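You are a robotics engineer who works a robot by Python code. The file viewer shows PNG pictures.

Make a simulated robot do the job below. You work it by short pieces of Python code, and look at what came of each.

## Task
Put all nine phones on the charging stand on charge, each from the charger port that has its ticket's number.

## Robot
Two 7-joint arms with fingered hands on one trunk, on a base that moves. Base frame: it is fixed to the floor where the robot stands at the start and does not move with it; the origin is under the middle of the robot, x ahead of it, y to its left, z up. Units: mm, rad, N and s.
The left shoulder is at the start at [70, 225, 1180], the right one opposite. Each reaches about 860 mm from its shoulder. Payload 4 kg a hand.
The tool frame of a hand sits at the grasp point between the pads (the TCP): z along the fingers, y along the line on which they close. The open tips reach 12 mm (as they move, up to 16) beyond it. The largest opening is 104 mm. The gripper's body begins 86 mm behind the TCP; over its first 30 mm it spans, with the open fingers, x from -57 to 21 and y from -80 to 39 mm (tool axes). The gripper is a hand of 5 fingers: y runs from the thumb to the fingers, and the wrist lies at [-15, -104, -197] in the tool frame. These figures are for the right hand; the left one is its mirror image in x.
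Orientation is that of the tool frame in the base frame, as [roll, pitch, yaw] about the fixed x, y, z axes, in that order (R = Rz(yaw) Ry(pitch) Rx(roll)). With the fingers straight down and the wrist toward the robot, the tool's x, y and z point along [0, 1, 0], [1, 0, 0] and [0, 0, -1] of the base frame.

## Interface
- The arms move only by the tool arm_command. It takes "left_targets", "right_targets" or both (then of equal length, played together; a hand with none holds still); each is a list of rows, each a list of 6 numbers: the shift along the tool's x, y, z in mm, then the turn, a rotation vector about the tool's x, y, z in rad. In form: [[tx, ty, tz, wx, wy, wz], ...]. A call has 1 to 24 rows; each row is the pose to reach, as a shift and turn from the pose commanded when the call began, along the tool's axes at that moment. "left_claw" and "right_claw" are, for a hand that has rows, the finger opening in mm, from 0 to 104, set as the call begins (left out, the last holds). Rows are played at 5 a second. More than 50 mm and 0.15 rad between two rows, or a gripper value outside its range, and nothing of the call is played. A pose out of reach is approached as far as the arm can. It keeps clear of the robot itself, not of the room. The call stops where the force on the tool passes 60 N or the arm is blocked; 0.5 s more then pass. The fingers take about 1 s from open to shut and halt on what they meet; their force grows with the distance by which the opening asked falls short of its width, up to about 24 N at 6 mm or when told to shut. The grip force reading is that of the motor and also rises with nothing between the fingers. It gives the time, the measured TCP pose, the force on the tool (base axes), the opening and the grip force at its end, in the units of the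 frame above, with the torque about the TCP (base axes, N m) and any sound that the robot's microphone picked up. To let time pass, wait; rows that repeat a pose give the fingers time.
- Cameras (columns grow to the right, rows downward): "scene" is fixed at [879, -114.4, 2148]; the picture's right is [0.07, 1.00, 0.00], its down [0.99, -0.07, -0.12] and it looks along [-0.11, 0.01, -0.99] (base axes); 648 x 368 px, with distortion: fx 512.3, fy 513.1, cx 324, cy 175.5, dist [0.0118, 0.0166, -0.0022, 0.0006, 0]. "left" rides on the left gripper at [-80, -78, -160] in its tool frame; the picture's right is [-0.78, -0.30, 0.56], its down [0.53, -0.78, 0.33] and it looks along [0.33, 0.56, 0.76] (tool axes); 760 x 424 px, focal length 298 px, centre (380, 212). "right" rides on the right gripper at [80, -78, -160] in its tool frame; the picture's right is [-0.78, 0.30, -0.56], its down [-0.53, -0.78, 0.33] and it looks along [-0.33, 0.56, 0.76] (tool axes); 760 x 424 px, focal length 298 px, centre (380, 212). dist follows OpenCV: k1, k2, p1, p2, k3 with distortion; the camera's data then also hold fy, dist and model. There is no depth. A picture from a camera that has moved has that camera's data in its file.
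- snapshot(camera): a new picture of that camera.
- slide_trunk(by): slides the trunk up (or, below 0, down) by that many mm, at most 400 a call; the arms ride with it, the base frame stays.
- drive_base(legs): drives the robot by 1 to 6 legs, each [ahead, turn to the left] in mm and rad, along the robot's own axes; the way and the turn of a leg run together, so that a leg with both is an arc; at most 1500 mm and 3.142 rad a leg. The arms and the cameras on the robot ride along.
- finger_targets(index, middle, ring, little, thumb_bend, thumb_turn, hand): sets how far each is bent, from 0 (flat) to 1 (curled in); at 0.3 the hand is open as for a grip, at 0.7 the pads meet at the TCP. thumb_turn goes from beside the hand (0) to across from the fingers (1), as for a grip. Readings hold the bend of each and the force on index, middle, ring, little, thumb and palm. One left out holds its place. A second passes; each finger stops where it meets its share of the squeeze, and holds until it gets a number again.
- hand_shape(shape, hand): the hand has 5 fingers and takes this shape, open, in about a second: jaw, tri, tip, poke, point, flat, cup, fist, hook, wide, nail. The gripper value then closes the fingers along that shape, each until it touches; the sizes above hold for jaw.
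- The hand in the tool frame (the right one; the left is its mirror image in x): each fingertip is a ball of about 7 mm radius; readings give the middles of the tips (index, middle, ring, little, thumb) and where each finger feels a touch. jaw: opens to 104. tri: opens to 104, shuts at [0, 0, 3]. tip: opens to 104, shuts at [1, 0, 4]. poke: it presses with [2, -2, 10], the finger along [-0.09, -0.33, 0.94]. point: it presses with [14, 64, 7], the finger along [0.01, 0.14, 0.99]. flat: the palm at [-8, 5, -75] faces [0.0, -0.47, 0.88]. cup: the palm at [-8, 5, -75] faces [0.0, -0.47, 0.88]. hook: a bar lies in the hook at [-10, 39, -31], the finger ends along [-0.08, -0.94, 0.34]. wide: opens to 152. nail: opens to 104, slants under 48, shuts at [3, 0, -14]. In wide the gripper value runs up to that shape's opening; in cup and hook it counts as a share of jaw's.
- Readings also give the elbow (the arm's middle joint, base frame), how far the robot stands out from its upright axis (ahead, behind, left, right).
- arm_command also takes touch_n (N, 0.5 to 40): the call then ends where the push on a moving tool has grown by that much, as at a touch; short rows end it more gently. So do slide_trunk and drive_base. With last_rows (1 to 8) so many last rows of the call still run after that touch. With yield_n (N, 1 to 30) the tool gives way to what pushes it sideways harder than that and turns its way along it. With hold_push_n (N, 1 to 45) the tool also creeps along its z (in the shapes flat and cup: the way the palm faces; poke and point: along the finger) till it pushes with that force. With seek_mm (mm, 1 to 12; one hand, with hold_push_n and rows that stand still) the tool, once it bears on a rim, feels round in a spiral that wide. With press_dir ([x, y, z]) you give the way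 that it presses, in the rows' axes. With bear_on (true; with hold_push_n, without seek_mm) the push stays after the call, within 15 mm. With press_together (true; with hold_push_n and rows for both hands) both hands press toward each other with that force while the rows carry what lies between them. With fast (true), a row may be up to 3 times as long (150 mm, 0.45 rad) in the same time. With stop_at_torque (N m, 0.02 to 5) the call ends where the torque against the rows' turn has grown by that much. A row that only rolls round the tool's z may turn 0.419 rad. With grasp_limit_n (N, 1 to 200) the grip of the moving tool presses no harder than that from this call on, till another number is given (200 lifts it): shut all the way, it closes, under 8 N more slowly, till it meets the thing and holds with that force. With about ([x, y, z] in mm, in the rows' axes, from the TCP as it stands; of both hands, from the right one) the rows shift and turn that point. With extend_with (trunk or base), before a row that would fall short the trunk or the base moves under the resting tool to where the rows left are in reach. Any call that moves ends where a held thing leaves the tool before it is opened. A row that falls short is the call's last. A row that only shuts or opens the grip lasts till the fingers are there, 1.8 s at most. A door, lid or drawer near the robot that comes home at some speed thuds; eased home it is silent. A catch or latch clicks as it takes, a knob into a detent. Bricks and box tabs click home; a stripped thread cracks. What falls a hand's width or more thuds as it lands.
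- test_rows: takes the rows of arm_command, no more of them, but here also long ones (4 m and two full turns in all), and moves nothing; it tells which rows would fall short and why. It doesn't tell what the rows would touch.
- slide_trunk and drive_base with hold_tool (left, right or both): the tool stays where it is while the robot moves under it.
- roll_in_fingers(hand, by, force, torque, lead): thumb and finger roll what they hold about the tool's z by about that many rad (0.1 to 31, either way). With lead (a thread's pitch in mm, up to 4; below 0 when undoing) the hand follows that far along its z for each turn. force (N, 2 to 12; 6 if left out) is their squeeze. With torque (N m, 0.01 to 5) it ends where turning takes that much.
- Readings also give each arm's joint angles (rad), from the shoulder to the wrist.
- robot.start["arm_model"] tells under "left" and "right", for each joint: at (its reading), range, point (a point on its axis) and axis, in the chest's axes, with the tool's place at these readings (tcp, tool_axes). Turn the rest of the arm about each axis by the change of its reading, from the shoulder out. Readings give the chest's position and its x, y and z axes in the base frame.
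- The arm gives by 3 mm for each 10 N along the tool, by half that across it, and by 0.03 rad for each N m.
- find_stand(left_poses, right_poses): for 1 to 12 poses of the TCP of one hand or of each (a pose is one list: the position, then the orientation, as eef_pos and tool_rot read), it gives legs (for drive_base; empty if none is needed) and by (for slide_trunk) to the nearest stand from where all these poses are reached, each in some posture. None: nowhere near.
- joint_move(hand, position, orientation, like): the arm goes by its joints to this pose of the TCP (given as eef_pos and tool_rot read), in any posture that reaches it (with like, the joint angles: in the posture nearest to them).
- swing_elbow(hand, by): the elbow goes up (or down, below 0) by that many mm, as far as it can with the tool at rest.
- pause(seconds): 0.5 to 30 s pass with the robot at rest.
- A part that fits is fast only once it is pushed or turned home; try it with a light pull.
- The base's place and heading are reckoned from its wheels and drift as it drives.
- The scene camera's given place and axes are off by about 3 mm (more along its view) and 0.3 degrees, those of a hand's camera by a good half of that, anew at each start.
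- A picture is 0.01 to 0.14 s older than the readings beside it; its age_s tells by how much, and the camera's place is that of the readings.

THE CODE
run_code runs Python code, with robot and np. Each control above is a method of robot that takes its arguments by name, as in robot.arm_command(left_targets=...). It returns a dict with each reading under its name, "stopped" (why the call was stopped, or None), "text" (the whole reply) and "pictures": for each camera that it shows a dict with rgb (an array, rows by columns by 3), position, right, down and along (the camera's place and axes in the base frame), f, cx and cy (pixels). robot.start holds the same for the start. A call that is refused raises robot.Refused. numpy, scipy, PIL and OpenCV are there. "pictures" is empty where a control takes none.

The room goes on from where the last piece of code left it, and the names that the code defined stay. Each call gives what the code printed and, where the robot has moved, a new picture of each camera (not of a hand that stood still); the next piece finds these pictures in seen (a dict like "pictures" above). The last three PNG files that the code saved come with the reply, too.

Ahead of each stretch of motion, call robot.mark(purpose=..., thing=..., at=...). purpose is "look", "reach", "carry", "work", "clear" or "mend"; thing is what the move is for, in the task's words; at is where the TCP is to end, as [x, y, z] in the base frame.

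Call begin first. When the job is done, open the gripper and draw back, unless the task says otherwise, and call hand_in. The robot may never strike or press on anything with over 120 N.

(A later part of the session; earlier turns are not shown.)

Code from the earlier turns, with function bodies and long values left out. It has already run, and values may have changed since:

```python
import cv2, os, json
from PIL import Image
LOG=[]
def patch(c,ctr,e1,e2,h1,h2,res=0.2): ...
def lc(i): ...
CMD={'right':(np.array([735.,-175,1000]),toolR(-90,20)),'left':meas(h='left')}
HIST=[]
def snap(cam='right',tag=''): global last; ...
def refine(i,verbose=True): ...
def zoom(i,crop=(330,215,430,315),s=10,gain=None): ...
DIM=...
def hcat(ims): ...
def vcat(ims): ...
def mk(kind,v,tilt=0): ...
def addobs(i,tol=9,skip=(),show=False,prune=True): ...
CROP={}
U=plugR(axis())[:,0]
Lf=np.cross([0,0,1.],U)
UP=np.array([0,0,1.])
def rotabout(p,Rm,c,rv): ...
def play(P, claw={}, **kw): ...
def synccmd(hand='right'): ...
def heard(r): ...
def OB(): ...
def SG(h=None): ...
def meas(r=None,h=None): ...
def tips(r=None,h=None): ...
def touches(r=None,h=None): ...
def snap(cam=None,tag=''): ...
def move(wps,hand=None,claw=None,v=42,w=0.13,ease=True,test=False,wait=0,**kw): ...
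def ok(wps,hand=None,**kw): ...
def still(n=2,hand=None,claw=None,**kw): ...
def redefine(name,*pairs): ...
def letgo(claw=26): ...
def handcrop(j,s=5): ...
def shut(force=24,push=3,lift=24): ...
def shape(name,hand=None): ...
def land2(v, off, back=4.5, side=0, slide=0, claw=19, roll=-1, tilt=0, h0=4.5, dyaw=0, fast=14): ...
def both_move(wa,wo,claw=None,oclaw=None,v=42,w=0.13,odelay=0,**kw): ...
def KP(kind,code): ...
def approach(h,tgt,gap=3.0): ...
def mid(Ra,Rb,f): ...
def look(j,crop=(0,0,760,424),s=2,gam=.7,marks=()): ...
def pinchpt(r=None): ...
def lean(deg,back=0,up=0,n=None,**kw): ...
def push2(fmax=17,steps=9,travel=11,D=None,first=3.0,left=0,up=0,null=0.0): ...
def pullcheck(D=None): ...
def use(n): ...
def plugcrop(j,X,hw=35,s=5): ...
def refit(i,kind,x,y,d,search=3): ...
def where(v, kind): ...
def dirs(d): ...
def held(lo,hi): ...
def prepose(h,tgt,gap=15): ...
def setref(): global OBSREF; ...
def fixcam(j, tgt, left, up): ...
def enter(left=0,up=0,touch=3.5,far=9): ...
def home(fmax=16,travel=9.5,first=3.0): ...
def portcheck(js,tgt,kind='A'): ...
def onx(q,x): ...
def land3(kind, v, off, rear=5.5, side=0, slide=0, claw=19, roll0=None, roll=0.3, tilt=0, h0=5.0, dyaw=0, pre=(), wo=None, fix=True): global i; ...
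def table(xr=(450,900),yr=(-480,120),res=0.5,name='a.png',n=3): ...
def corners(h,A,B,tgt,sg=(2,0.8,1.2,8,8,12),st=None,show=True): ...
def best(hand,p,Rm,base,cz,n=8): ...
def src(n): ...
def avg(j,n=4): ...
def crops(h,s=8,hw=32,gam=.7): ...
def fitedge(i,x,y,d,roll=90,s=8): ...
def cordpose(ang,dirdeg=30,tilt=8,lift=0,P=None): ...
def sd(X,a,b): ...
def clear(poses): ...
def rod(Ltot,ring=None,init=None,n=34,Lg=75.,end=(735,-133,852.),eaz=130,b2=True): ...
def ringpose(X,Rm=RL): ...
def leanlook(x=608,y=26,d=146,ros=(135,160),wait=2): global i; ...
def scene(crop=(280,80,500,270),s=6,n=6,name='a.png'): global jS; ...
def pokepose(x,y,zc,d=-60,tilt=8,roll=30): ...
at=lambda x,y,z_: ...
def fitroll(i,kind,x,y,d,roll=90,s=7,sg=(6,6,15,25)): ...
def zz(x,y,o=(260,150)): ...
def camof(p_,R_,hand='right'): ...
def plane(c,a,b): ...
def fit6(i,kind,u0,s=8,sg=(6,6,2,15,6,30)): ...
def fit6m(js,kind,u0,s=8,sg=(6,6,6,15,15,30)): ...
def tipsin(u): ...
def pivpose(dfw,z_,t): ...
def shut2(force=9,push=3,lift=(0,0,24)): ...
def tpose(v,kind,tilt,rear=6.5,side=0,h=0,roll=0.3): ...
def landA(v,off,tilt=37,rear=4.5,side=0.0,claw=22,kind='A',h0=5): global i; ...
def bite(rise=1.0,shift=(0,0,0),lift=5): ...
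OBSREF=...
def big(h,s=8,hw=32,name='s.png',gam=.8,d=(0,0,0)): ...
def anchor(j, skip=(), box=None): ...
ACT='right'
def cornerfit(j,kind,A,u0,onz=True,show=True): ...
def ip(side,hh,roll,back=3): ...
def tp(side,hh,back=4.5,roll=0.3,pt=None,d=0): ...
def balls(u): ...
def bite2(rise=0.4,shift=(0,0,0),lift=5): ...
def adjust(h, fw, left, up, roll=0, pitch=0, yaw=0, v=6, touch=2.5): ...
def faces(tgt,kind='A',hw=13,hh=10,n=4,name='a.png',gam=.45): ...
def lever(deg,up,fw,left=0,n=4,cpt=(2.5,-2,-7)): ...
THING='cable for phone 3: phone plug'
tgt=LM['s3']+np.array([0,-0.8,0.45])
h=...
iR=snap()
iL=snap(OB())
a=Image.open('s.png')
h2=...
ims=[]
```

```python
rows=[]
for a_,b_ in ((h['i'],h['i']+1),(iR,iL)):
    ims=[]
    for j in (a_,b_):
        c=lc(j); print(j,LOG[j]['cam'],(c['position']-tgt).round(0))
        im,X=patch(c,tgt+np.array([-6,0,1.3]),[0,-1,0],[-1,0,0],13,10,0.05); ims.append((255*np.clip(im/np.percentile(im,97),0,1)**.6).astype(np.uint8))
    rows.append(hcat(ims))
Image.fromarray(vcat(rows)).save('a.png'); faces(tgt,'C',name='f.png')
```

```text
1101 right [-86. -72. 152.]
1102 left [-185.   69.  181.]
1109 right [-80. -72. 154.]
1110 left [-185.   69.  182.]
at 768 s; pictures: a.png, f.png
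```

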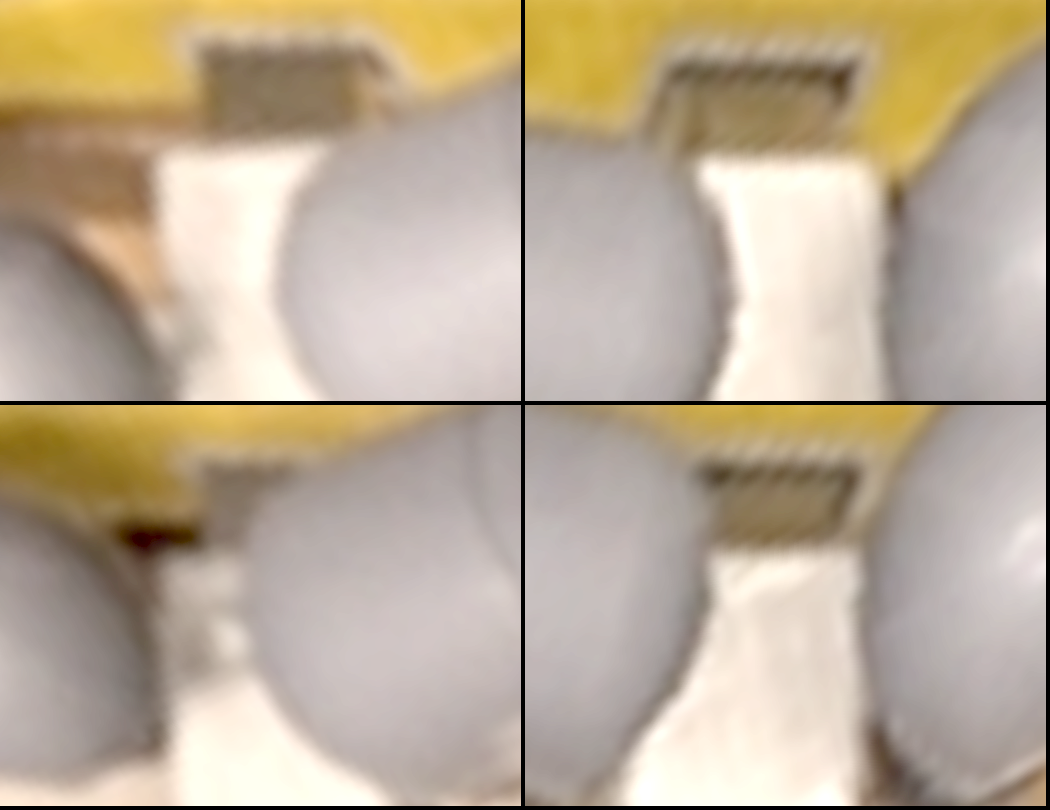

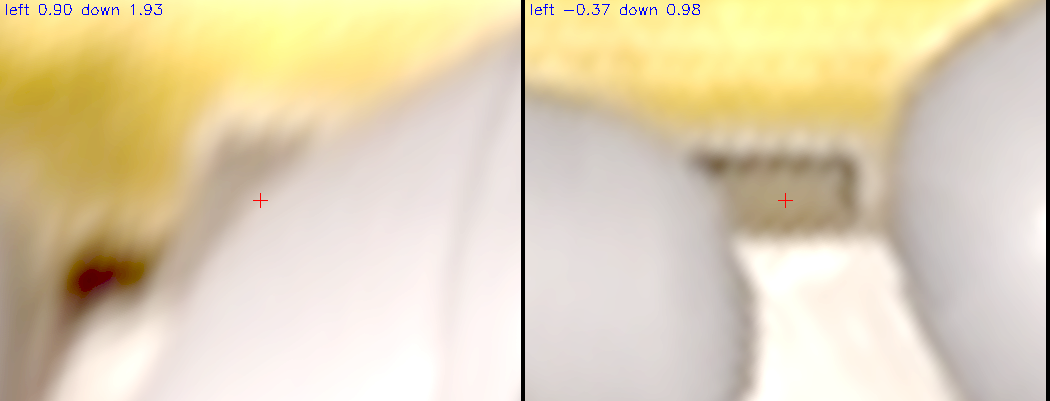

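```python
print(type(HIST),len(HIST)); e=HIST[-1]; print(type(e), list(e.keys()) if isinstance(e,dict) else e)
def hs(k):
    r=HIST[k]; 
    return r
ks=[k for k,r in enumerate(HIST) if 'snap' in str(r.get('text','')) and 'heard' in str(r.get('text',''))]
print(ks)
for k in ks:
    r=HIST[k]
    for hd in('right','left'):
        p=r.get(hd+'_eef_pos')
        if p is not None and 815<p[0]<850 and p[2]<915:
            print('--',k,hd)
            for j in range(k-7,k+1):
                q=HIST[j]; print(j,q['time'],q[hd+'_eef_pos'],q[hd+'_force'],q[hd+'_width'],q[hd+'_fingertips'][0],q[hd+'_fingertips'][4])
```

```text
<class 'list'> 588
<class 'dict'> ['stopped', 'text', 'time', 'left_eef_pos', 'left_tool_rot', 'left_force', 'left_wrist_torque', 'left_width', 'left_grip_force', 'left_shape', 'left_bend', 'left_finger forces', 'left_fingertips', 'left_joint angles', 'left_elbow', 'right_eef_pos', 'right_tool_rot', 'right_force', 'right_wrist_torque', 'right_width', 'right_grip_force', 'right_shape', 'right_bend', 'right_finger forces', 'right_fingertips', 'right_touch', 'right_joint angles', 'right_elbow', "right joints allow a turn about the tool's z of", 'trunk travel left (down, up)', 'robot x, y, heading', 'stands out', 'chest position', 'chest axes']
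[90, 117, 153, 178, 200, 224, 243, 292, 410, 492, 537]
-- 90 right
83 124.4 [829.9, -47.7, 896.0] [-6.9, 0.9, 0.3] 6.8 [4.6, 9.5, -14.5] [2.7, -12.3, -16.0]
84 124.9 [830.6, -47.8, 896.5] [-8.6, 0.9, 0.5] 7.0 [4.6, 9.5, -14.5] [2.7, -12.3, -16.0]
85 125.3 [831.0, -47.5, 896.5] [-8.5, 0.3, -1.3] 7.1 [4.6, 9.5, -14.5] [4.5, -12.4, -15.3]
86 125.9 [829.9, -48.8, 895.3] [-10.9, 3.3, 0.4] 7.5 [3.4, 9.3, -15.2] [4.5, -12.4, -15.3]
87 126.3 [830.2, -48.9, 895.0] [-12.7, 4.2, 0.4] 7.5 [3.4, 9.3, -15.2] [4.5, -12.4, -15.3]
88 126.9 [832.6, -49.3, 896.4] [-13.7, 3.3, -0.5] 7.5 [3.4, 9.3, -15.2] [4.5, -12.4, -15.3]
89 127.6 [834.2, -48.9, 896.5] [-15.3, 4.6, 1.4] 7.6 [3.4, 9.3, -15.2] [4.5, -12.4, -15.3]
90 128.4 [837.7, -49.1, 896.7] [-13.1, 2.7, 0.9] 7.5 [3.4, 9.3, -15.2] [5.0, -12.4, -14.6]
-- 117 right
110 156.9 [527.0, -86.2, 1104.6] [-1.0, 0.1, 0.5] 2.9 [4.4, 7.4, -14.4] [4.2, -8.9, -15.2]
111 160.0 [809.0, 14.5, 895.2] [0.1, 1.0, -1.1] 2.6 [4.4, 7.4, -14.4] [3.4, -9.3, -15.9]
112 161.1 [820.5, 9.8, 894.0] [-0.4, -0.2, 0.2] 2.6 [4.4, 7.4, -14.4] [3.4, -9.3, -15.9]
113 161.9 [824.0, 12.2, 894.9] [-0.7, -1.1, 0.4] 3.2 [4.4, 7.4, -14.4] [3.4, -9.3, -15.9]
114 163.8 [827.0, 13.3, 895.3] [-1.4, -0.2, -0.2] 3.1 [4.4, 7.4, -14.4] [3.9, -9.0, -16.4]
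115 164.3 [827.7, 12.6, 895.0] [-4.9, 0.8, 0.5] 3.1 [4.4, 7.4, -14.4] [4.8, -9.4, -15.2]
116 164.8 [828.6, 13.7, 895.8] [-10.1, 0.8, -0.3] 3.0 [4.4, 7.4, -14.4] [3.4, -9.4, -14.5]
117 165.5 [832.8, 11.7, 894.9] [-7.4, 1.4, 0.1] 3.0 [4.4, 7.4, -14.4] [3.4, -9.4, -14.5]
-- 153 left
146 208.8 [839.7, 72.8, 898.9] [-1.5, -0.7, 1.4] 17.7 [-3.7, 14.1, -13.8] [-5.2, -18.4, -15.2]
147 210.2 [824.7, 76.0, 892.8] [-0.1, 0.1, 0.3] 16.2 [-3.2, 14.9, -13.8] [-1.7, -16.4, -15.0]
148 211.3 [824.9, 75.5, 893.0] [0.5, -0.5, 0.4] 9.4 [-3.1, 9.7, -13.7] [-3.3, -12.8, -15.8]
149 212.2 [825.0, 75.9, 893.1] [0.5, 0.5, 1.2] 6.8 [-4.3, 8.3, -13.6] [-2.7, -11.4, -15.8]
150 212.7 [825.6, 74.4, 894.0] [-3.2, 0.4, 0.8] 6.7 [-4.3, 8.3, -13.6] [-2.7, -11.4, -15.8]
151 213.2 [825.2, 74.9, 893.6] [-5.7, 0.2, -0.6] 6.7 [-4.3, 8.3, -13.6] [-2.7, -11.4, -15.8]
152 213.7 [826.8, 71.9, 893.4] [-8.2, 0.3, 0.5] 6.7 [-4.3, 8.3, -13.6] [-4.2, -10.8, -16.2]
153 214.1 [827.7, 72.8, 893.4] [-8.7, 0.4, 1.5] 6.7 [-4.3, 8.3, -13.6] [-4.2, -10.8, -16.2]
-- 224 right
217 295.0 [809.0, 221.2, 892.3] [1.0, -0.1, -0.2] 3.5 [4.4, 7.9, -13.6] [3.4, -9.7, -15.0]
218 296.4 [818.1, 217.9, 899.1] [-0.4, 0.5, -0.1] 3.5 [4.4, 7.9, -13.6] [3.4, -9.7, -15.0]
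219 298.4 [824.3, 219.2, 895.7] [-0.6, 0.6, -0.2] 3.6 [4.4, 7.9, -13.6] [3.4, -9.7, -15.0]
220 299.1 [825.0, 220.7, 896.6] [-3.7, -0.1, -0.8] 3.3 [4.0, 7.1, -14.6] [4.3, -9.6, -14.9]
221 299.6 [825.7, 219.4, 896.2] [-4.5, -0.2, -0.5] 3.3 [4.0, 7.1, -14.6] [4.3, -9.6, -14.9]
222 300.1 [827.2, 219.9, 894.9] [-8.7, 0.5, 0.5] 3.0 [4.0, 7.1, -14.6] [4.3, -9.6, -14.9]
223 300.7 [829.6, 221.1, 896.6] [-11.2, 0.0, -0.1] 3.0 [4.0, 7.1, -14.6] [4.3, -9.6, -14.9]
224 301.2 [832.4, 220.0, 895.7] [-8.0, -0.6, -0.9] 3.0 [4.0, 7.1, -14.6] [4.9, -9.9, -14.0]
-- 292 right
285 401.1 [822.3, 156.2, 899.9] [0.1, -0.5, -0.7] 5.6 [4.4, 9.6, -13.2] [3.3, -13.4, -14.5]
286 401.9 [825.1, 155.8, 899.2] [0.0, -1.2, -0.9] 5.6 [4.4, 9.6, -13.2] [3.3, -13.4, -14.5]
287 403.6 [827.3, 156.6, 898.3] [-0.3, -0.3, -0.3] 5.6 [4.4, 9.6, -13.2] [3.3, -13.4, -14.5]
288 404.2 [827.9, 155.4, 897.4] [-4.2, -0.8, 0.8] 6.0 [4.3, 9.7, -14.4] [3.8, -12.7, -15.1]
289 404.8 [829.2, 155.6, 898.0] [-6.9, 0.5, 0.7] 6.3 [4.9, 8.1, -13.7] [3.8, -12.7, -15.1]
290 405.3 [831.6, 157.1, 896.8] [-8.1, 0.1, 0.5] 6.4 [4.9, 8.1, -13.7] [3.8, -12.7, -15.1]
291 405.9 [832.7, 156.2, 898.7] [-8.8, -0.3, 1.3] 6.3 [4.9, 8.1, -13.7] [5.6, -13.4, -14.8]
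292 406.5 [835.3, 156.9, 897.9] [-9.1, -0.5, 0.4] 6.4 [4.9, 8.1, -13.7] [5.6, -13.4, -14.8]
at 768 s; pictures: none, as the robot has not moved
```

```python
js=[j for j in range(1040,1111) if LOG[j]['cam']=='left']
print(OBSREF)
ims=[]
for j in [1059,1061,1063,1065,1067,1077,1079,1086,1088,1090,1094,1096,1099,1102,1110]:
    c=lc(j); im,X=patch(c,tgt,[0,-1,0],[0,0,-1],11,9,0.08); g=im.astype(float); im=(255*np.clip(g/np.percentile(g,95),0,1)**.6).astype(np.uint8).copy()
    cx,cy=int(11/.08),int(9/.08); cv2.drawMarker(im,(cx,cy),(255,0,0),cv2.MARKER_CROSS,8,1); cv2.putText(im,str(j),(4,14),0,.5,(0,0,255),1); ims.append(im)
Image.fromarray(vcat([hcat(ims[:5]),hcat(ims[5:10]),hcat(ims[10:])])).save('a.png')
for j in range(len(HIST)-32,len(HIST)):
    q=HIST[j]; print(j,q['time'],q['right_eef_pos'],q['right_force'],q['right_width'],q['right_fingertips'][0],q['right_fingertips'][4],q['right_finger forces'][0])
```

```text
1049
556 744.1 [829.9, 284.7, 897.2] [-7.7, -1.4, -1.0] 5.5 [5.1, 8.5, -14.0] [5.1, -12.7, -14.1] 17.1
557 744.3 [830.0, 284.6, 897.1] [-8.5, -1.8, -0.8] 5.5 [5.1, 8.5, -14.0] [5.1, -12.7, -14.1] 17.2
558 745.0 [832.8, 286.3, 895.6] [-8.5, -2.1, -0.7] 5.4 [5.1, 8.5, -14.0] [5.1, -12.7, -14.1] 16.9
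559 745.3 [832.8, 286.3, 895.6] [-7.2, -3.8, -0.8] 5.2 [4.7, 8.4, -12.8] [5.1, -12.7, -14.1] 16.6
560 745.6 [832.8, 286.2, 895.6] [-7.4, -0.8, -0.7] 5.2 [4.7, 8.4, -12.8] [5.1, -12.7, -14.1] 16.6
561 745.9 [832.8, 286.3, 895.6] [-7.6, -3.0, -0.6] 5.2 [4.7, 8.4, -12.8] [5.1, -12.7, -14.1] 16.7
562 746.5 [831.1, 284.2, 897.7] [-5.1, -1.3, -0.8] 5.2 [4.4, 8.7, -14.0] [3.9, -13.7, -13.9] 17.5
563 748.0 [831.0, 284.4, 898.1] [-4.0, -0.6, -1.3] 5.1 [4.4, 8.7, -14.0] [3.9, -13.7, -13.9] 17.4
564 748.5 [831.4, 284.5, 897.4] [-7.9, -1.3, -0.8] 5.1 [4.4, 8.7, -14.0] [3.9, -13.7, -13.9] 17.8
565 749.4 [835.1, 285.4, 897.2] [-7.2, -2.3, 1.1] 5.1 [4.1, 8.6, -13.7] [3.9, -13.7, -13.9] 19.2
566 750.0 [835.4, 285.5, 897.2] [-11.4, -2.8, 0.2] 4.8 [4.1, 8.6, -13.7] [3.9, -13.7, -13.9] 18.1
567 750.7 [839.1, 285.7, 897.5] [-9.0, -3.2, 2.1] 5.3 [4.1, 8.6, -13.7] [3.9, -13.7, -13.9] 18.3
568 751.7 [838.4, 282.4, 899.0] [-1.8, 0.3, 0.8] 4.5 [4.1, 8.6, -13.7] [2.8, -13.2, -14.5] 19.8
569 752.5 [837.4, 283.1, 898.2] [-0.2, -1.1, 1.1] 4.5 [4.1, 8.6, -13.7] [2.8, -13.2, -14.5] 19.4
570 753.0 [837.0, 284.3, 898.6] [2.0, -0.2, 2.0] 4.4 [4.1, 8.6, -13.7] [1.9, -13.4, -13.9] 18.6
571 753.5 [836.9, 284.3, 898.7] [2.0, -2.7, 1.6] 4.4 [4.1, 8.6, -13.7] [1.9, -13.4, -13.9] 18.1
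572 754.6 [837.7, 283.0, 899.4] [-2.6, -1.7, 0.3] 4.4 [4.1, 8.6, -13.7] [3.1, -12.8, -13.4] 18.2
573 755.5 [837.5, 283.0, 899.0] [-1.9, -0.6, -0.5] 6.0 [4.1, 9.5, -13.1] [2.1, -13.2, -15.2] 3.0
574 756.6 [836.0, 282.6, 897.9] [0.9, -1.5, 0.7] 7.2 [4.1, 9.5, -13.1] [2.1, -13.2, -15.2] 1.1
575 758.1 [827.0, 282.3, 896.8] [-0.7, 0.1, 0.2] 7.2 [4.1, 9.5, -13.1] [2.1, -13.2, -15.2] 1.4
576 759.0 [827.3, 282.2, 893.9] [0.1, -0.7, 1.5] 7.2 [4.1, 9.5, -13.1] [2.1, -13.2, -15.2] 1.4
577 759.8 [827.2, 282.4, 893.9] [0.3, 0.9, -0.1] 6.9 [2.6, 8.7, -14.0] [2.1, -13.2, -15.2] 6.2
578 760.6 [827.3, 282.4, 894.1] [0.7, -1.3, 0.6] 5.5 [4.5, 8.5, -13.0] [1.9, -12.7, -14.0] 20.4
579 761.7 [828.1, 284.0, 898.1] [-1.7, 0.3, -0.5] 4.8 [4.5, 8.5, -13.0] [2.6, -12.4, -14.4] 19.7
580 762.6 [828.4, 284.4, 898.2] [-2.5, 0.0, -0.3] 5.7 [4.8, 10.1, -13.4] [4.2, -12.5, -14.5] 8.2
581 763.5 [832.5, 283.3, 900.5] [-1.4, -0.5, 0.2] 5.9 [4.7, 9.2, -13.5] [3.3, -12.5, -14.9] 4.6
582 765.1 [832.1, 283.8, 900.6] [-2.7, 0.4, -0.1] 3.5 [3.7, 8.8, -13.8] [1.6, -12.9, -13.0] 22.1
583 765.7 [832.1, 284.4, 900.6] [-6.2, -0.4, -1.0] 2.8 [3.7, 8.8, -13.8] [3.0, -12.9, -12.9] 20.7
584 766.2 [832.9, 285.8, 901.4] [-8.5, -0.9, 1.0] 2.8 [3.7, 8.8, -13.8] [4.1, -13.7, -12.7] 20.8
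585 766.6 [834.7, 285.4, 902.8] [-10.7, -1.4, 0.6] 2.0 [5.2, 8.1, -13.3] [4.9, -13.2, -13.4] 20.9
586 767.1 [834.7, 285.2, 903.2] [-10.4, -2.0, 1.9] 1.6 [5.2, 8.1, -13.3] [4.9, -13.2, -13.4] 20.9
587 767.8 [838.4, 284.1, 902.1] [-8.0, -1.5, 1.4] 1.1 [4.9, 8.9, -11.8] [4.9, -13.2, -13.4] 22.2
at 768 s; pictures: a.png
```

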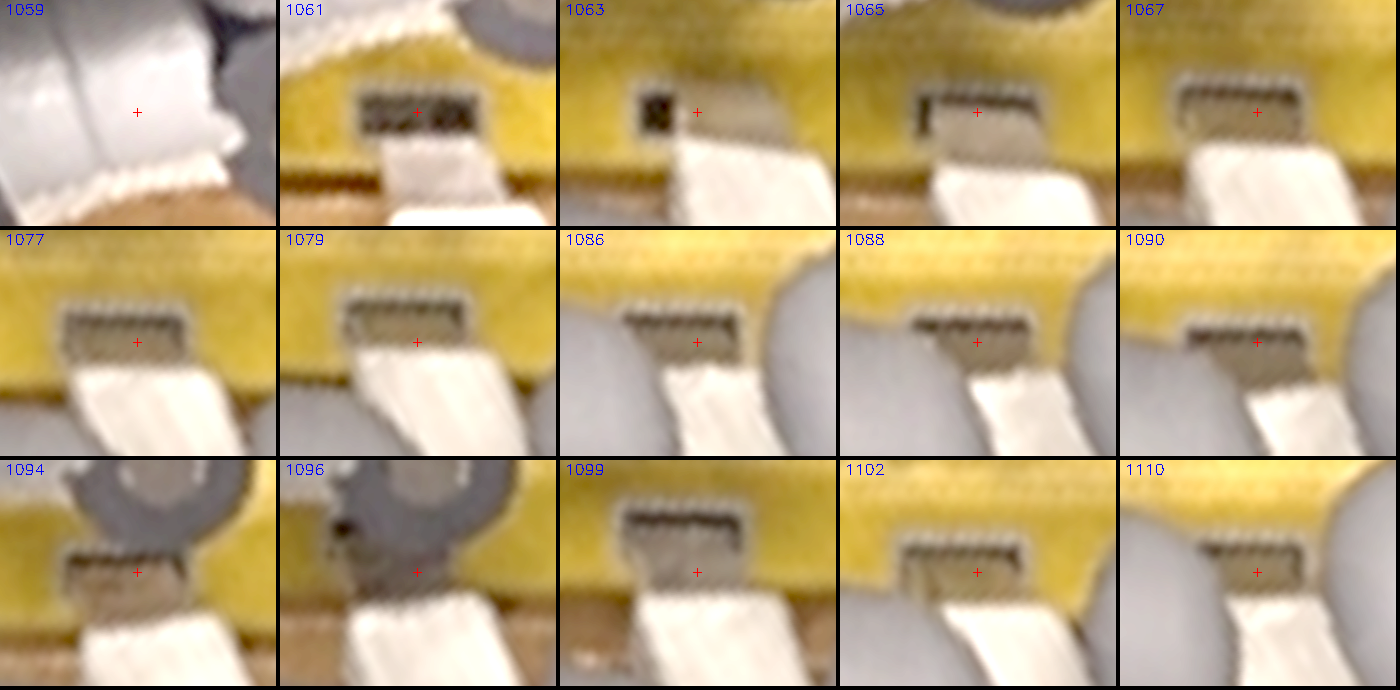

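```python
p0,R0=CMD['right']; print('tilt',np.degrees(np.arcsin(-SG()*R0[2,0])), R0.round(3))
c=p0+R0@np.array([4.5,-2,-14]); p1,R1=rotabout(p0,R0,c,-np.radians(5)*Lf)
dst=np.array([830.3,284.2,891.5]); print(p1, dst)
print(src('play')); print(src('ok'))
P=[(p0+[-3.5,-0.3,0],R0),(dst+[2.5,0,5],R1),(dst,R1)]
try: print(ok(P))
except Exception as e: print('err',e)
```

```text
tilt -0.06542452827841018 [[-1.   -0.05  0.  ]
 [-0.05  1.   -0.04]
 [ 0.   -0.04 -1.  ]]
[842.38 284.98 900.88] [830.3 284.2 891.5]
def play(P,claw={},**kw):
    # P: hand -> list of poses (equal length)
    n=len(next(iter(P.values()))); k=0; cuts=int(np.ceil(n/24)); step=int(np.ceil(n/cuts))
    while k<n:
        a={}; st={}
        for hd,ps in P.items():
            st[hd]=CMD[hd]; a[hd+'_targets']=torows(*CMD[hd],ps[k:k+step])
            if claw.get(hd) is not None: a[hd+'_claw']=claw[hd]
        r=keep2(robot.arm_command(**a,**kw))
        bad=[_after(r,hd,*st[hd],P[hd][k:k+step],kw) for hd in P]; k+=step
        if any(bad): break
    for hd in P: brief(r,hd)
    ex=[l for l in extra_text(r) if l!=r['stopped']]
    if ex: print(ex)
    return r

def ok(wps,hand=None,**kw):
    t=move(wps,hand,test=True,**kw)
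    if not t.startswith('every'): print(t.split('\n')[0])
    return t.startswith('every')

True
at 768 s; pictures: scene
```

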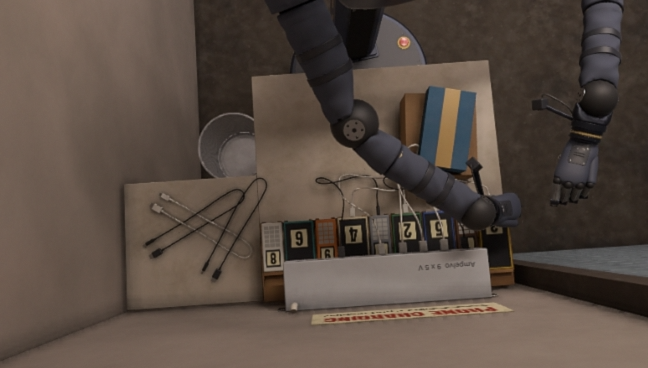

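```python
dst=np.array([831.0,284.2,891.8]); robot.mark(purpose='mend',thing=THING,at=dst.round(0).tolist())
r=play({'right':[(p0+[-4,-0.3,0],R0),(dst+[1.5,0,4],R1),(dst,R1)]},claw={'right':21},grasp_limit_n=24)
j1,j2=snap(),snap('left'); tips(); touches()
r=still(1,claw=0,grasp_limit_n=6); tips(); touches()
iR=snap(); iL=snap(OB()); addobs(iR); refine(iR,False); anchor(iL)
hh=mk('C',[-1,-2,-13,0,0,0],0); big(hh,s=7,hw=36)
Image.fromarray(hcat([zoom(j1,CROP[iR][:4],7),zoom(j2,CROP[iL][:4],7)])).save('a.png')
```

```text
r t 769.5  pos [830.7, 283.2, 892.5] F [-0.3, -0.4, -0.2] w 21.2 ff 0.0 0.0
tips [  1.8  18.5 -12.1] [  3.3 -19.6 -14.7]
touch None
r t 771.6  pos [830.4, 283.1, 893.0] F [0.1, -0.5, 0.1] w 5.1 ff 6.5 7.5
tips [  3.4   8.3 -13.5] [  3.7 -14.4 -15.4]
touch [(0, [4.7, 2.9, -12.0], [825, 286, 904]), (4, [2.7, -9.4, -13.0], [827, 274, 906])]
at 772 s; pictures: scene, right, s.png, a.png
```

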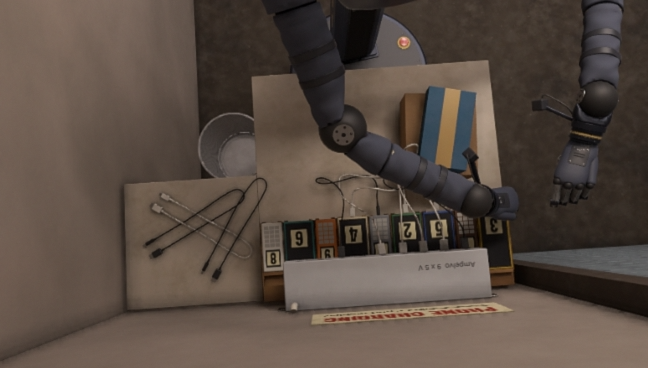

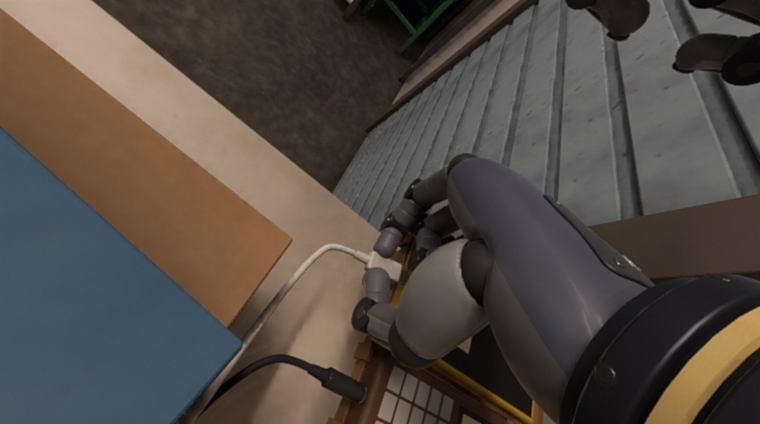

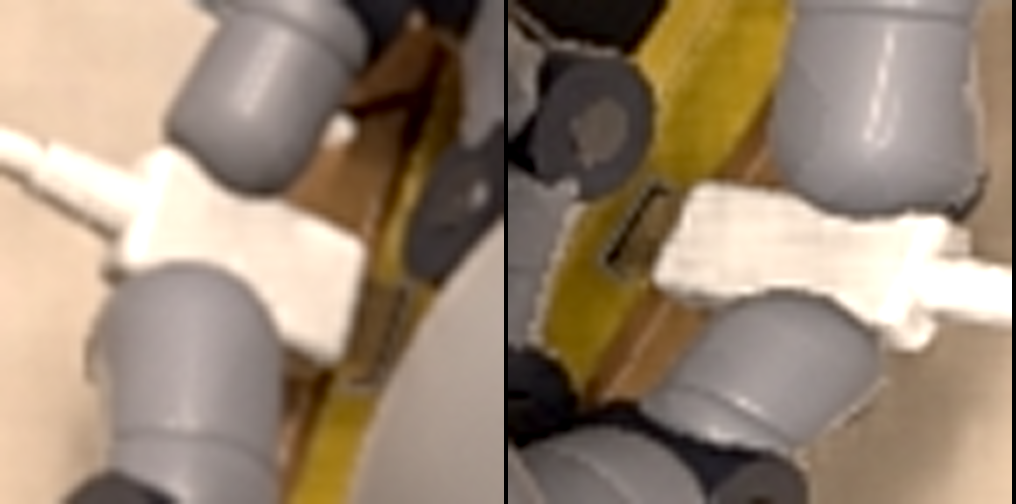

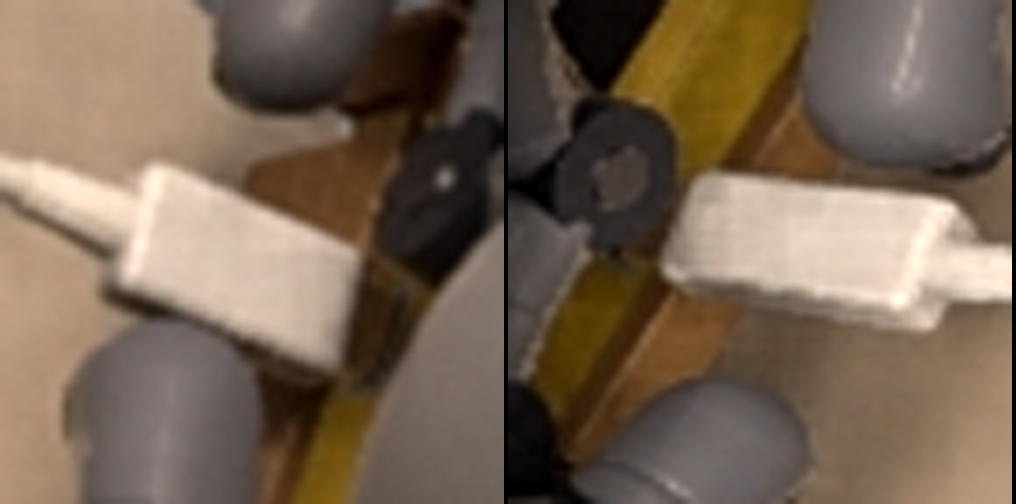

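```python
h=corners(mk('C',[-1,-3,-11,0,-5,0],0),{'FL':(362,240),'FR':(342,362),'RL':(163,147),'RR':(122,245),'RRb':(105,270)},{'FR':(697,185),'FL':(655,272),'RR':(948,220),'RL':(890,330),'RLb':(915,348)},tgt,sg=(3,1.5,2.5,8,12,12))
```

```text
corners [ -0.21  -2.22 -10.88   1.12   8.97  -1.75] tool shift [-0.83 -1.39 -0.89] tip [-16.74  -1.89 -13.49] res 1.2
tip vs socket (in,left,up) [ 3.9  0.1 -1.6] roll,pitch-up,yaw [-4.6 13.8  4.1]
at 772 s; pictures: o.png
```

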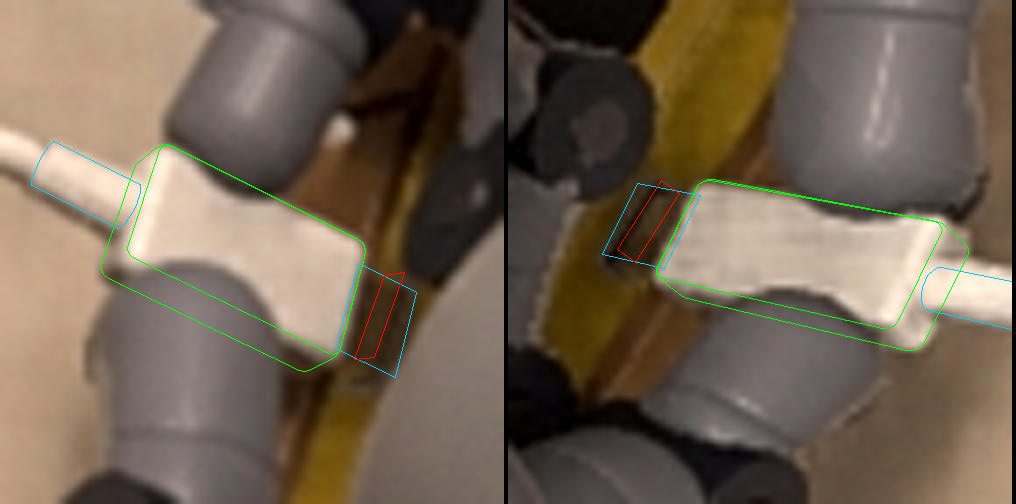

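```python
p0,R0=CMD['right']; c=p0+R0@h['tip']; p1,R1=rotabout(p0,R0,c,np.radians(1.5*U+5*Lf-2.5*UP)); p1=p1+1.9*UP+0.8*U
print(p0,p1, ok([(p1,R1),(p1+8*U,R1)]))
robot.mark(purpose='work',thing=THING,at=p1.round(0).tolist())
r=move([(p1,R1)],v=2,w=0.04,grasp_limit_n=4); tips(); touches()
iR=snap(); iL=snap(OB()); addobs(iR); refine(iR,False); anchor(iL); big(hh,s=7,hw=36); faces(tgt,'C')
```

```text
[831.  284.2 891.8] [830.61 285.28 895.14] True
r t 772.8  pos [831.4, 285.6, 894.9] F [-2.6, -1.8, -0.6] w 6.2 ff 6.1 5.5
tips [  3.4   8.3 -13.5] [  2.3 -15.1 -14.1]
touch [(0, [1.9, 2.7, -11.6], [829, 288, 906]), (4, [2.8, -8.5, -13.1], [829, 277, 908])]
at 773 s; pictures: scene, right, s.png, a.png
```

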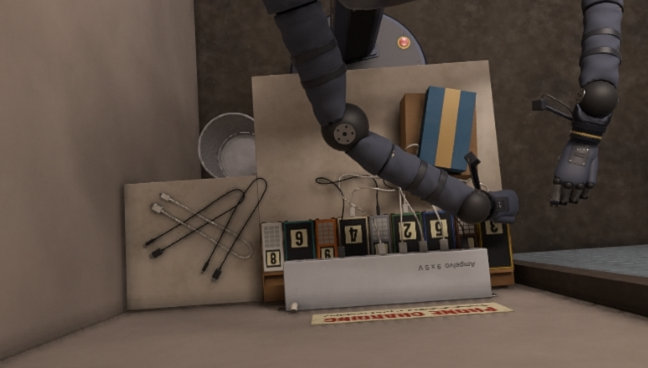

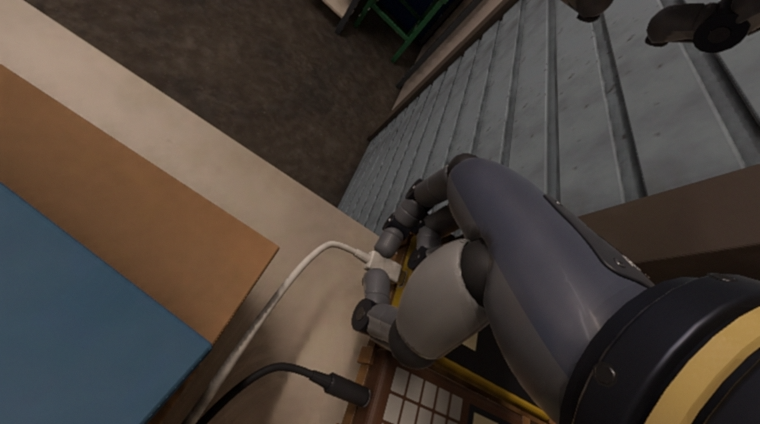

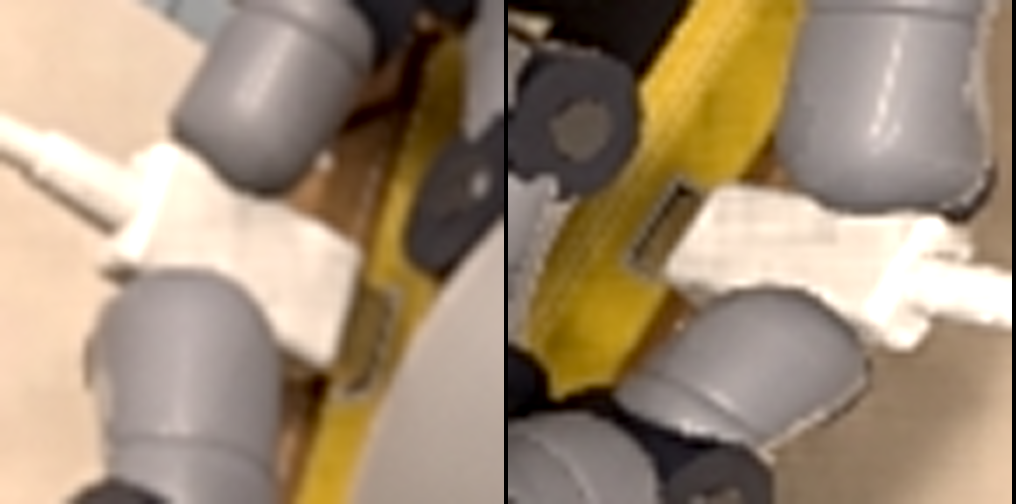

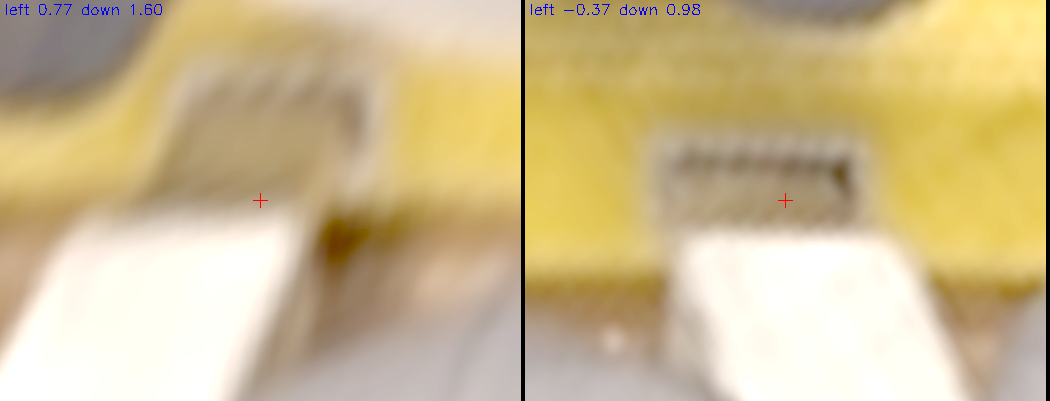

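```python
robot.mark(purpose='work',thing=THING,at=(meas()[0]+4.5*U).round(0).tolist())
r=still(2,claw=0,grasp_limit_n=200); tips()
got=push2(fmax=17,steps=7,travel=7,first=2.6,left=-0.5,up=0.8,null=0.3)
```

```text
r t 773.7  pos [831.7, 285.1, 894.8] F [-2.7, -1.8, -0.1] w 3.2 ff 25.2 24.1
tips [  4.1   7.  -13. ] [  3.3 -13.8 -15.3]
r t 774.2  pos [831.7, 285.2, 895.3] F [-5.0, -0.7, -1.3] w 2.8 ff 26.4 23.6
r t 774.7  pos [831.9, 285.3, 895.3] F [-7.6, -2.2, -1.7] w 2.7 ff 28.2 23.9
r t 775.2  pos [832.4, 285.7, 895.5] F [-10.7, -1.9, -2.4] w 2.7 ff 28.9 24.3
r t 775.8  pos [832.9, 286.2, 895.8] F [-15.2, -2.6, -0.5] w 2.2 ff 29.3 25.7
r t 776.3  pos [833.3, 286.2, 896.0] F [-16.8, -3.0, -0.7] w 2.2 ff 29.5 25.9
r t 776.6  pos [834.3, 286.9, 895.7] F [-16.7, -2.1, -0.7] w 2.2 ff 29.0 25.9
r t 777.4  pos [834.8, 286.8, 896.0] F [-17.5, -3.7, -1.1] w 2.2 ff 29.6 26.0
travel 3.1
tips [  4.    5.9 -13.2] [  4.3 -14.9 -15.1]
touch [(0, [2.4, 1.9, -11.8], [832, 289, 908]), (4, [4.0, -9.5, -12.1], [831, 278, 908])]
at 777 s; pictures: scene, right, t.png
```

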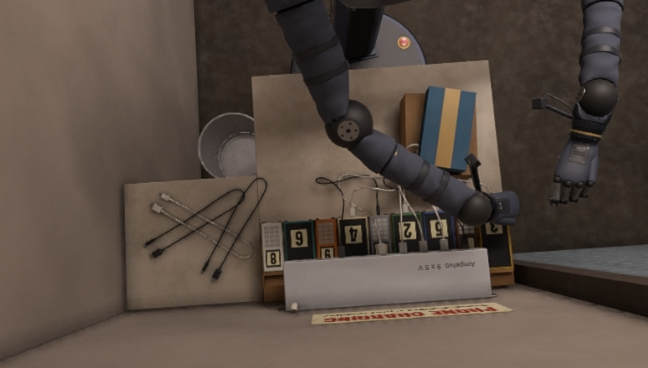

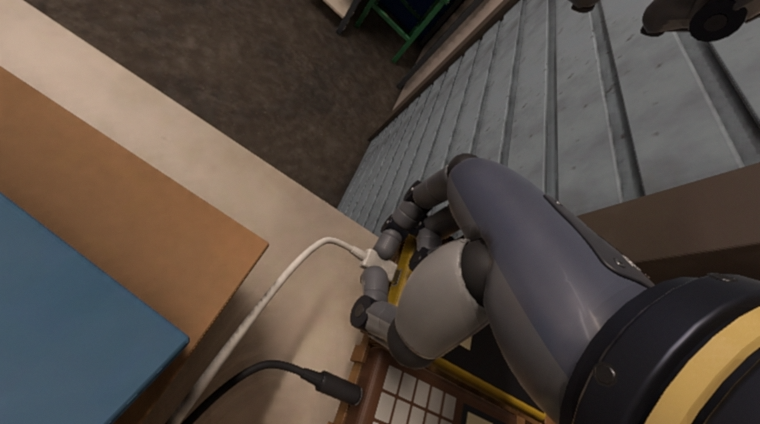

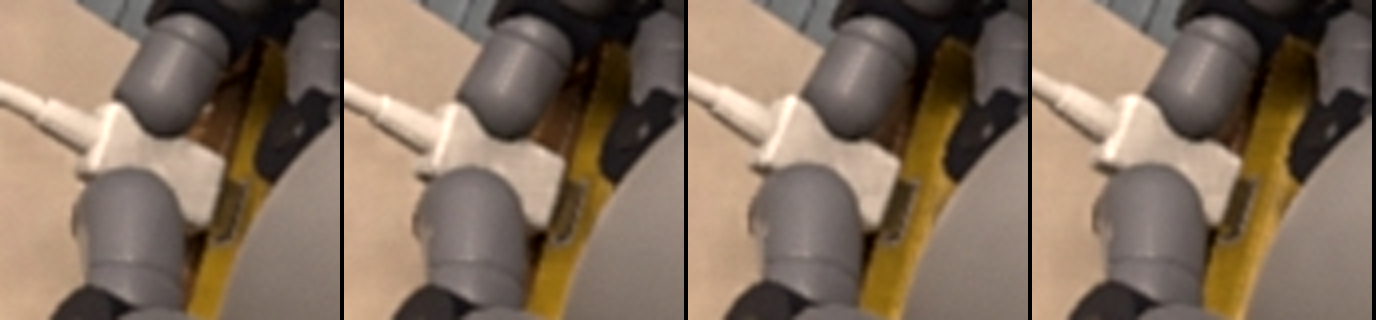

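```python
iR=snap(); iL=snap(OB()); addobs(iR); refine(iR,False); anchor(iL); big(hh,s=8,hw=32); faces(tgt,'C',name='f.png')
ims=[]
for j in (iR,iL):
    im,X=patch(lc(j),tgt+np.array([-12,0,3.2]),[0,-1,0],[-1,0,0],14,20,0.06); ims.append((255*np.clip(im/np.percentile(im,99),0,1)**.8).astype(np.uint8))
Image.fromarray(hcat(ims)).save('a.png'); print(last['right_wrist_torque'], CMD['right'][0], meas()[0]); synccmd()
```

```text
[-0.01, -0.17, -0.02] [843.73 284.04 895.82] [834.8 286.8 896. ]
cmd-meas [ 9.1 -2.9  0.4] my cmd-meas [ 8.9 -2.8 -0.2]
at 777 s; pictures: scene, s.png, f.png, a.png
```

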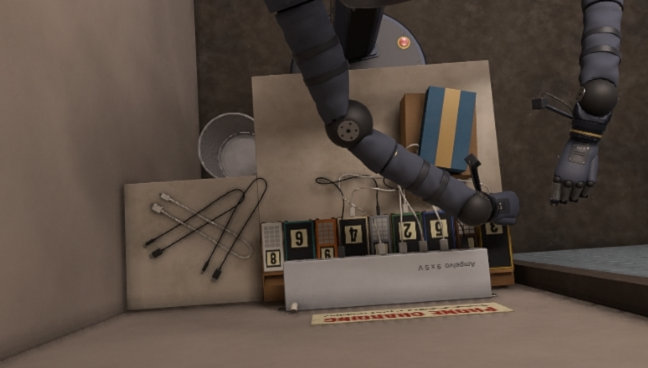

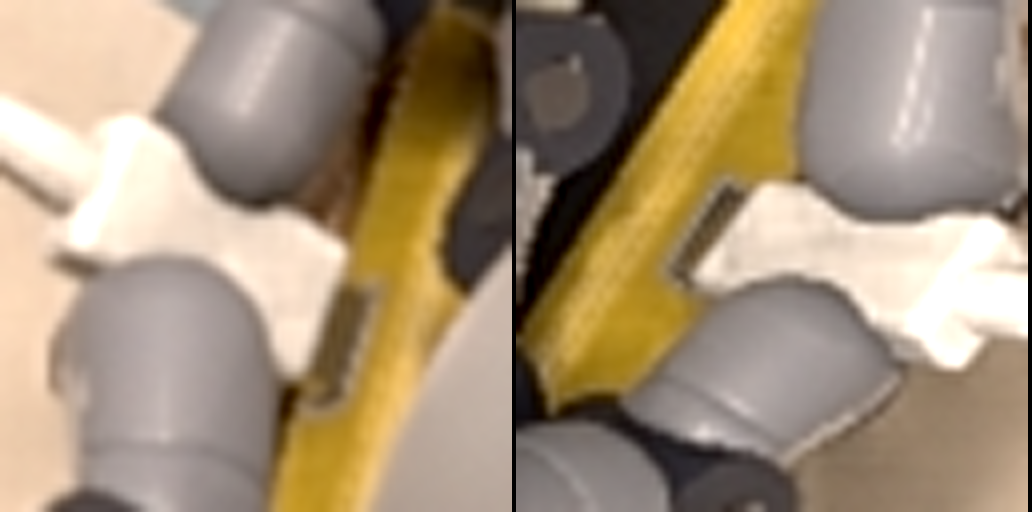

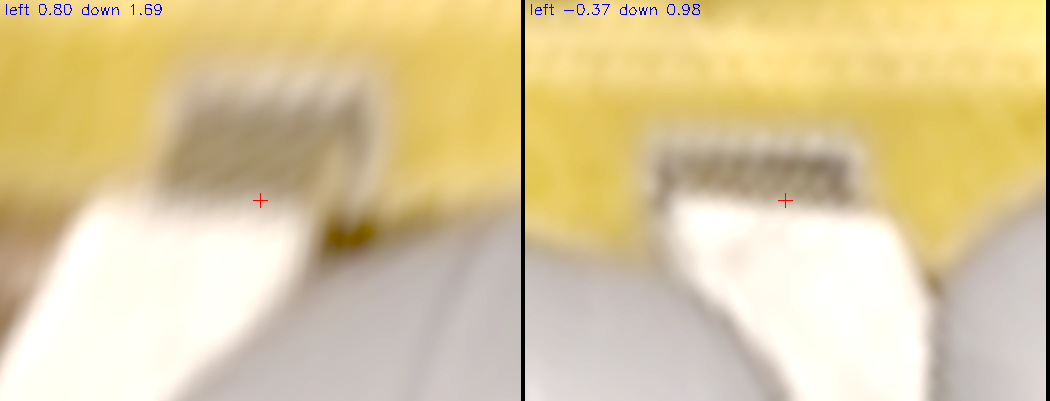

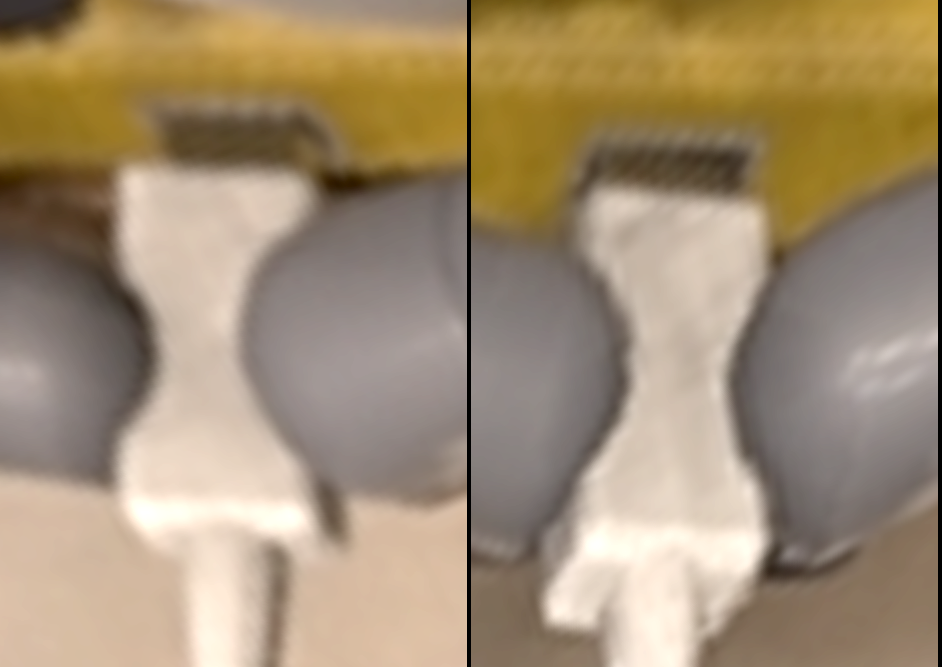

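```python
def twist(roll=0,fw=0,left=0,up=0,pitch=0,yaw=0,n=3,cpt=(-10,-4,-11)):
    p0,R0=CMD[ACT]; c=p0+R0@(np.array(cpt)*[SG(),1,1]); P=[]
    for k in range(1,n+1):
        f=k/n; p,Rm=rotabout(p0,R0,c,np.radians(f*(roll*U-pitch*Lf+yaw*UP))); P.append((p+(fw*U+left*Lf+up*UP)*f,Rm))
    if not ok([P[-1]]): return
    r=play({ACT:P}); tips(); print(heard(r)); return r
r=twist(roll=-4,left=-1.5,fw=-1.0,up=-0.2,n=4)
iR=snap(); iL=snap(OB()); addobs(iR); refine(iR,False); anchor(iL); big(hh,s=8,hw=32); faces(tgt,'C',name='f.png')
```

```text
r t 778.5  pos [839.6, 282.9, 896.7] F [-8.9, 0.4, 0.7] w 2.3 ff 27.0 22.4
['heard: snap']
tips [  4.4   7.7 -13.2] [  4.3 -14.9 -15.1]
['heard: snap']
at 778 s; pictures: scene, right, s.png, f.png
```

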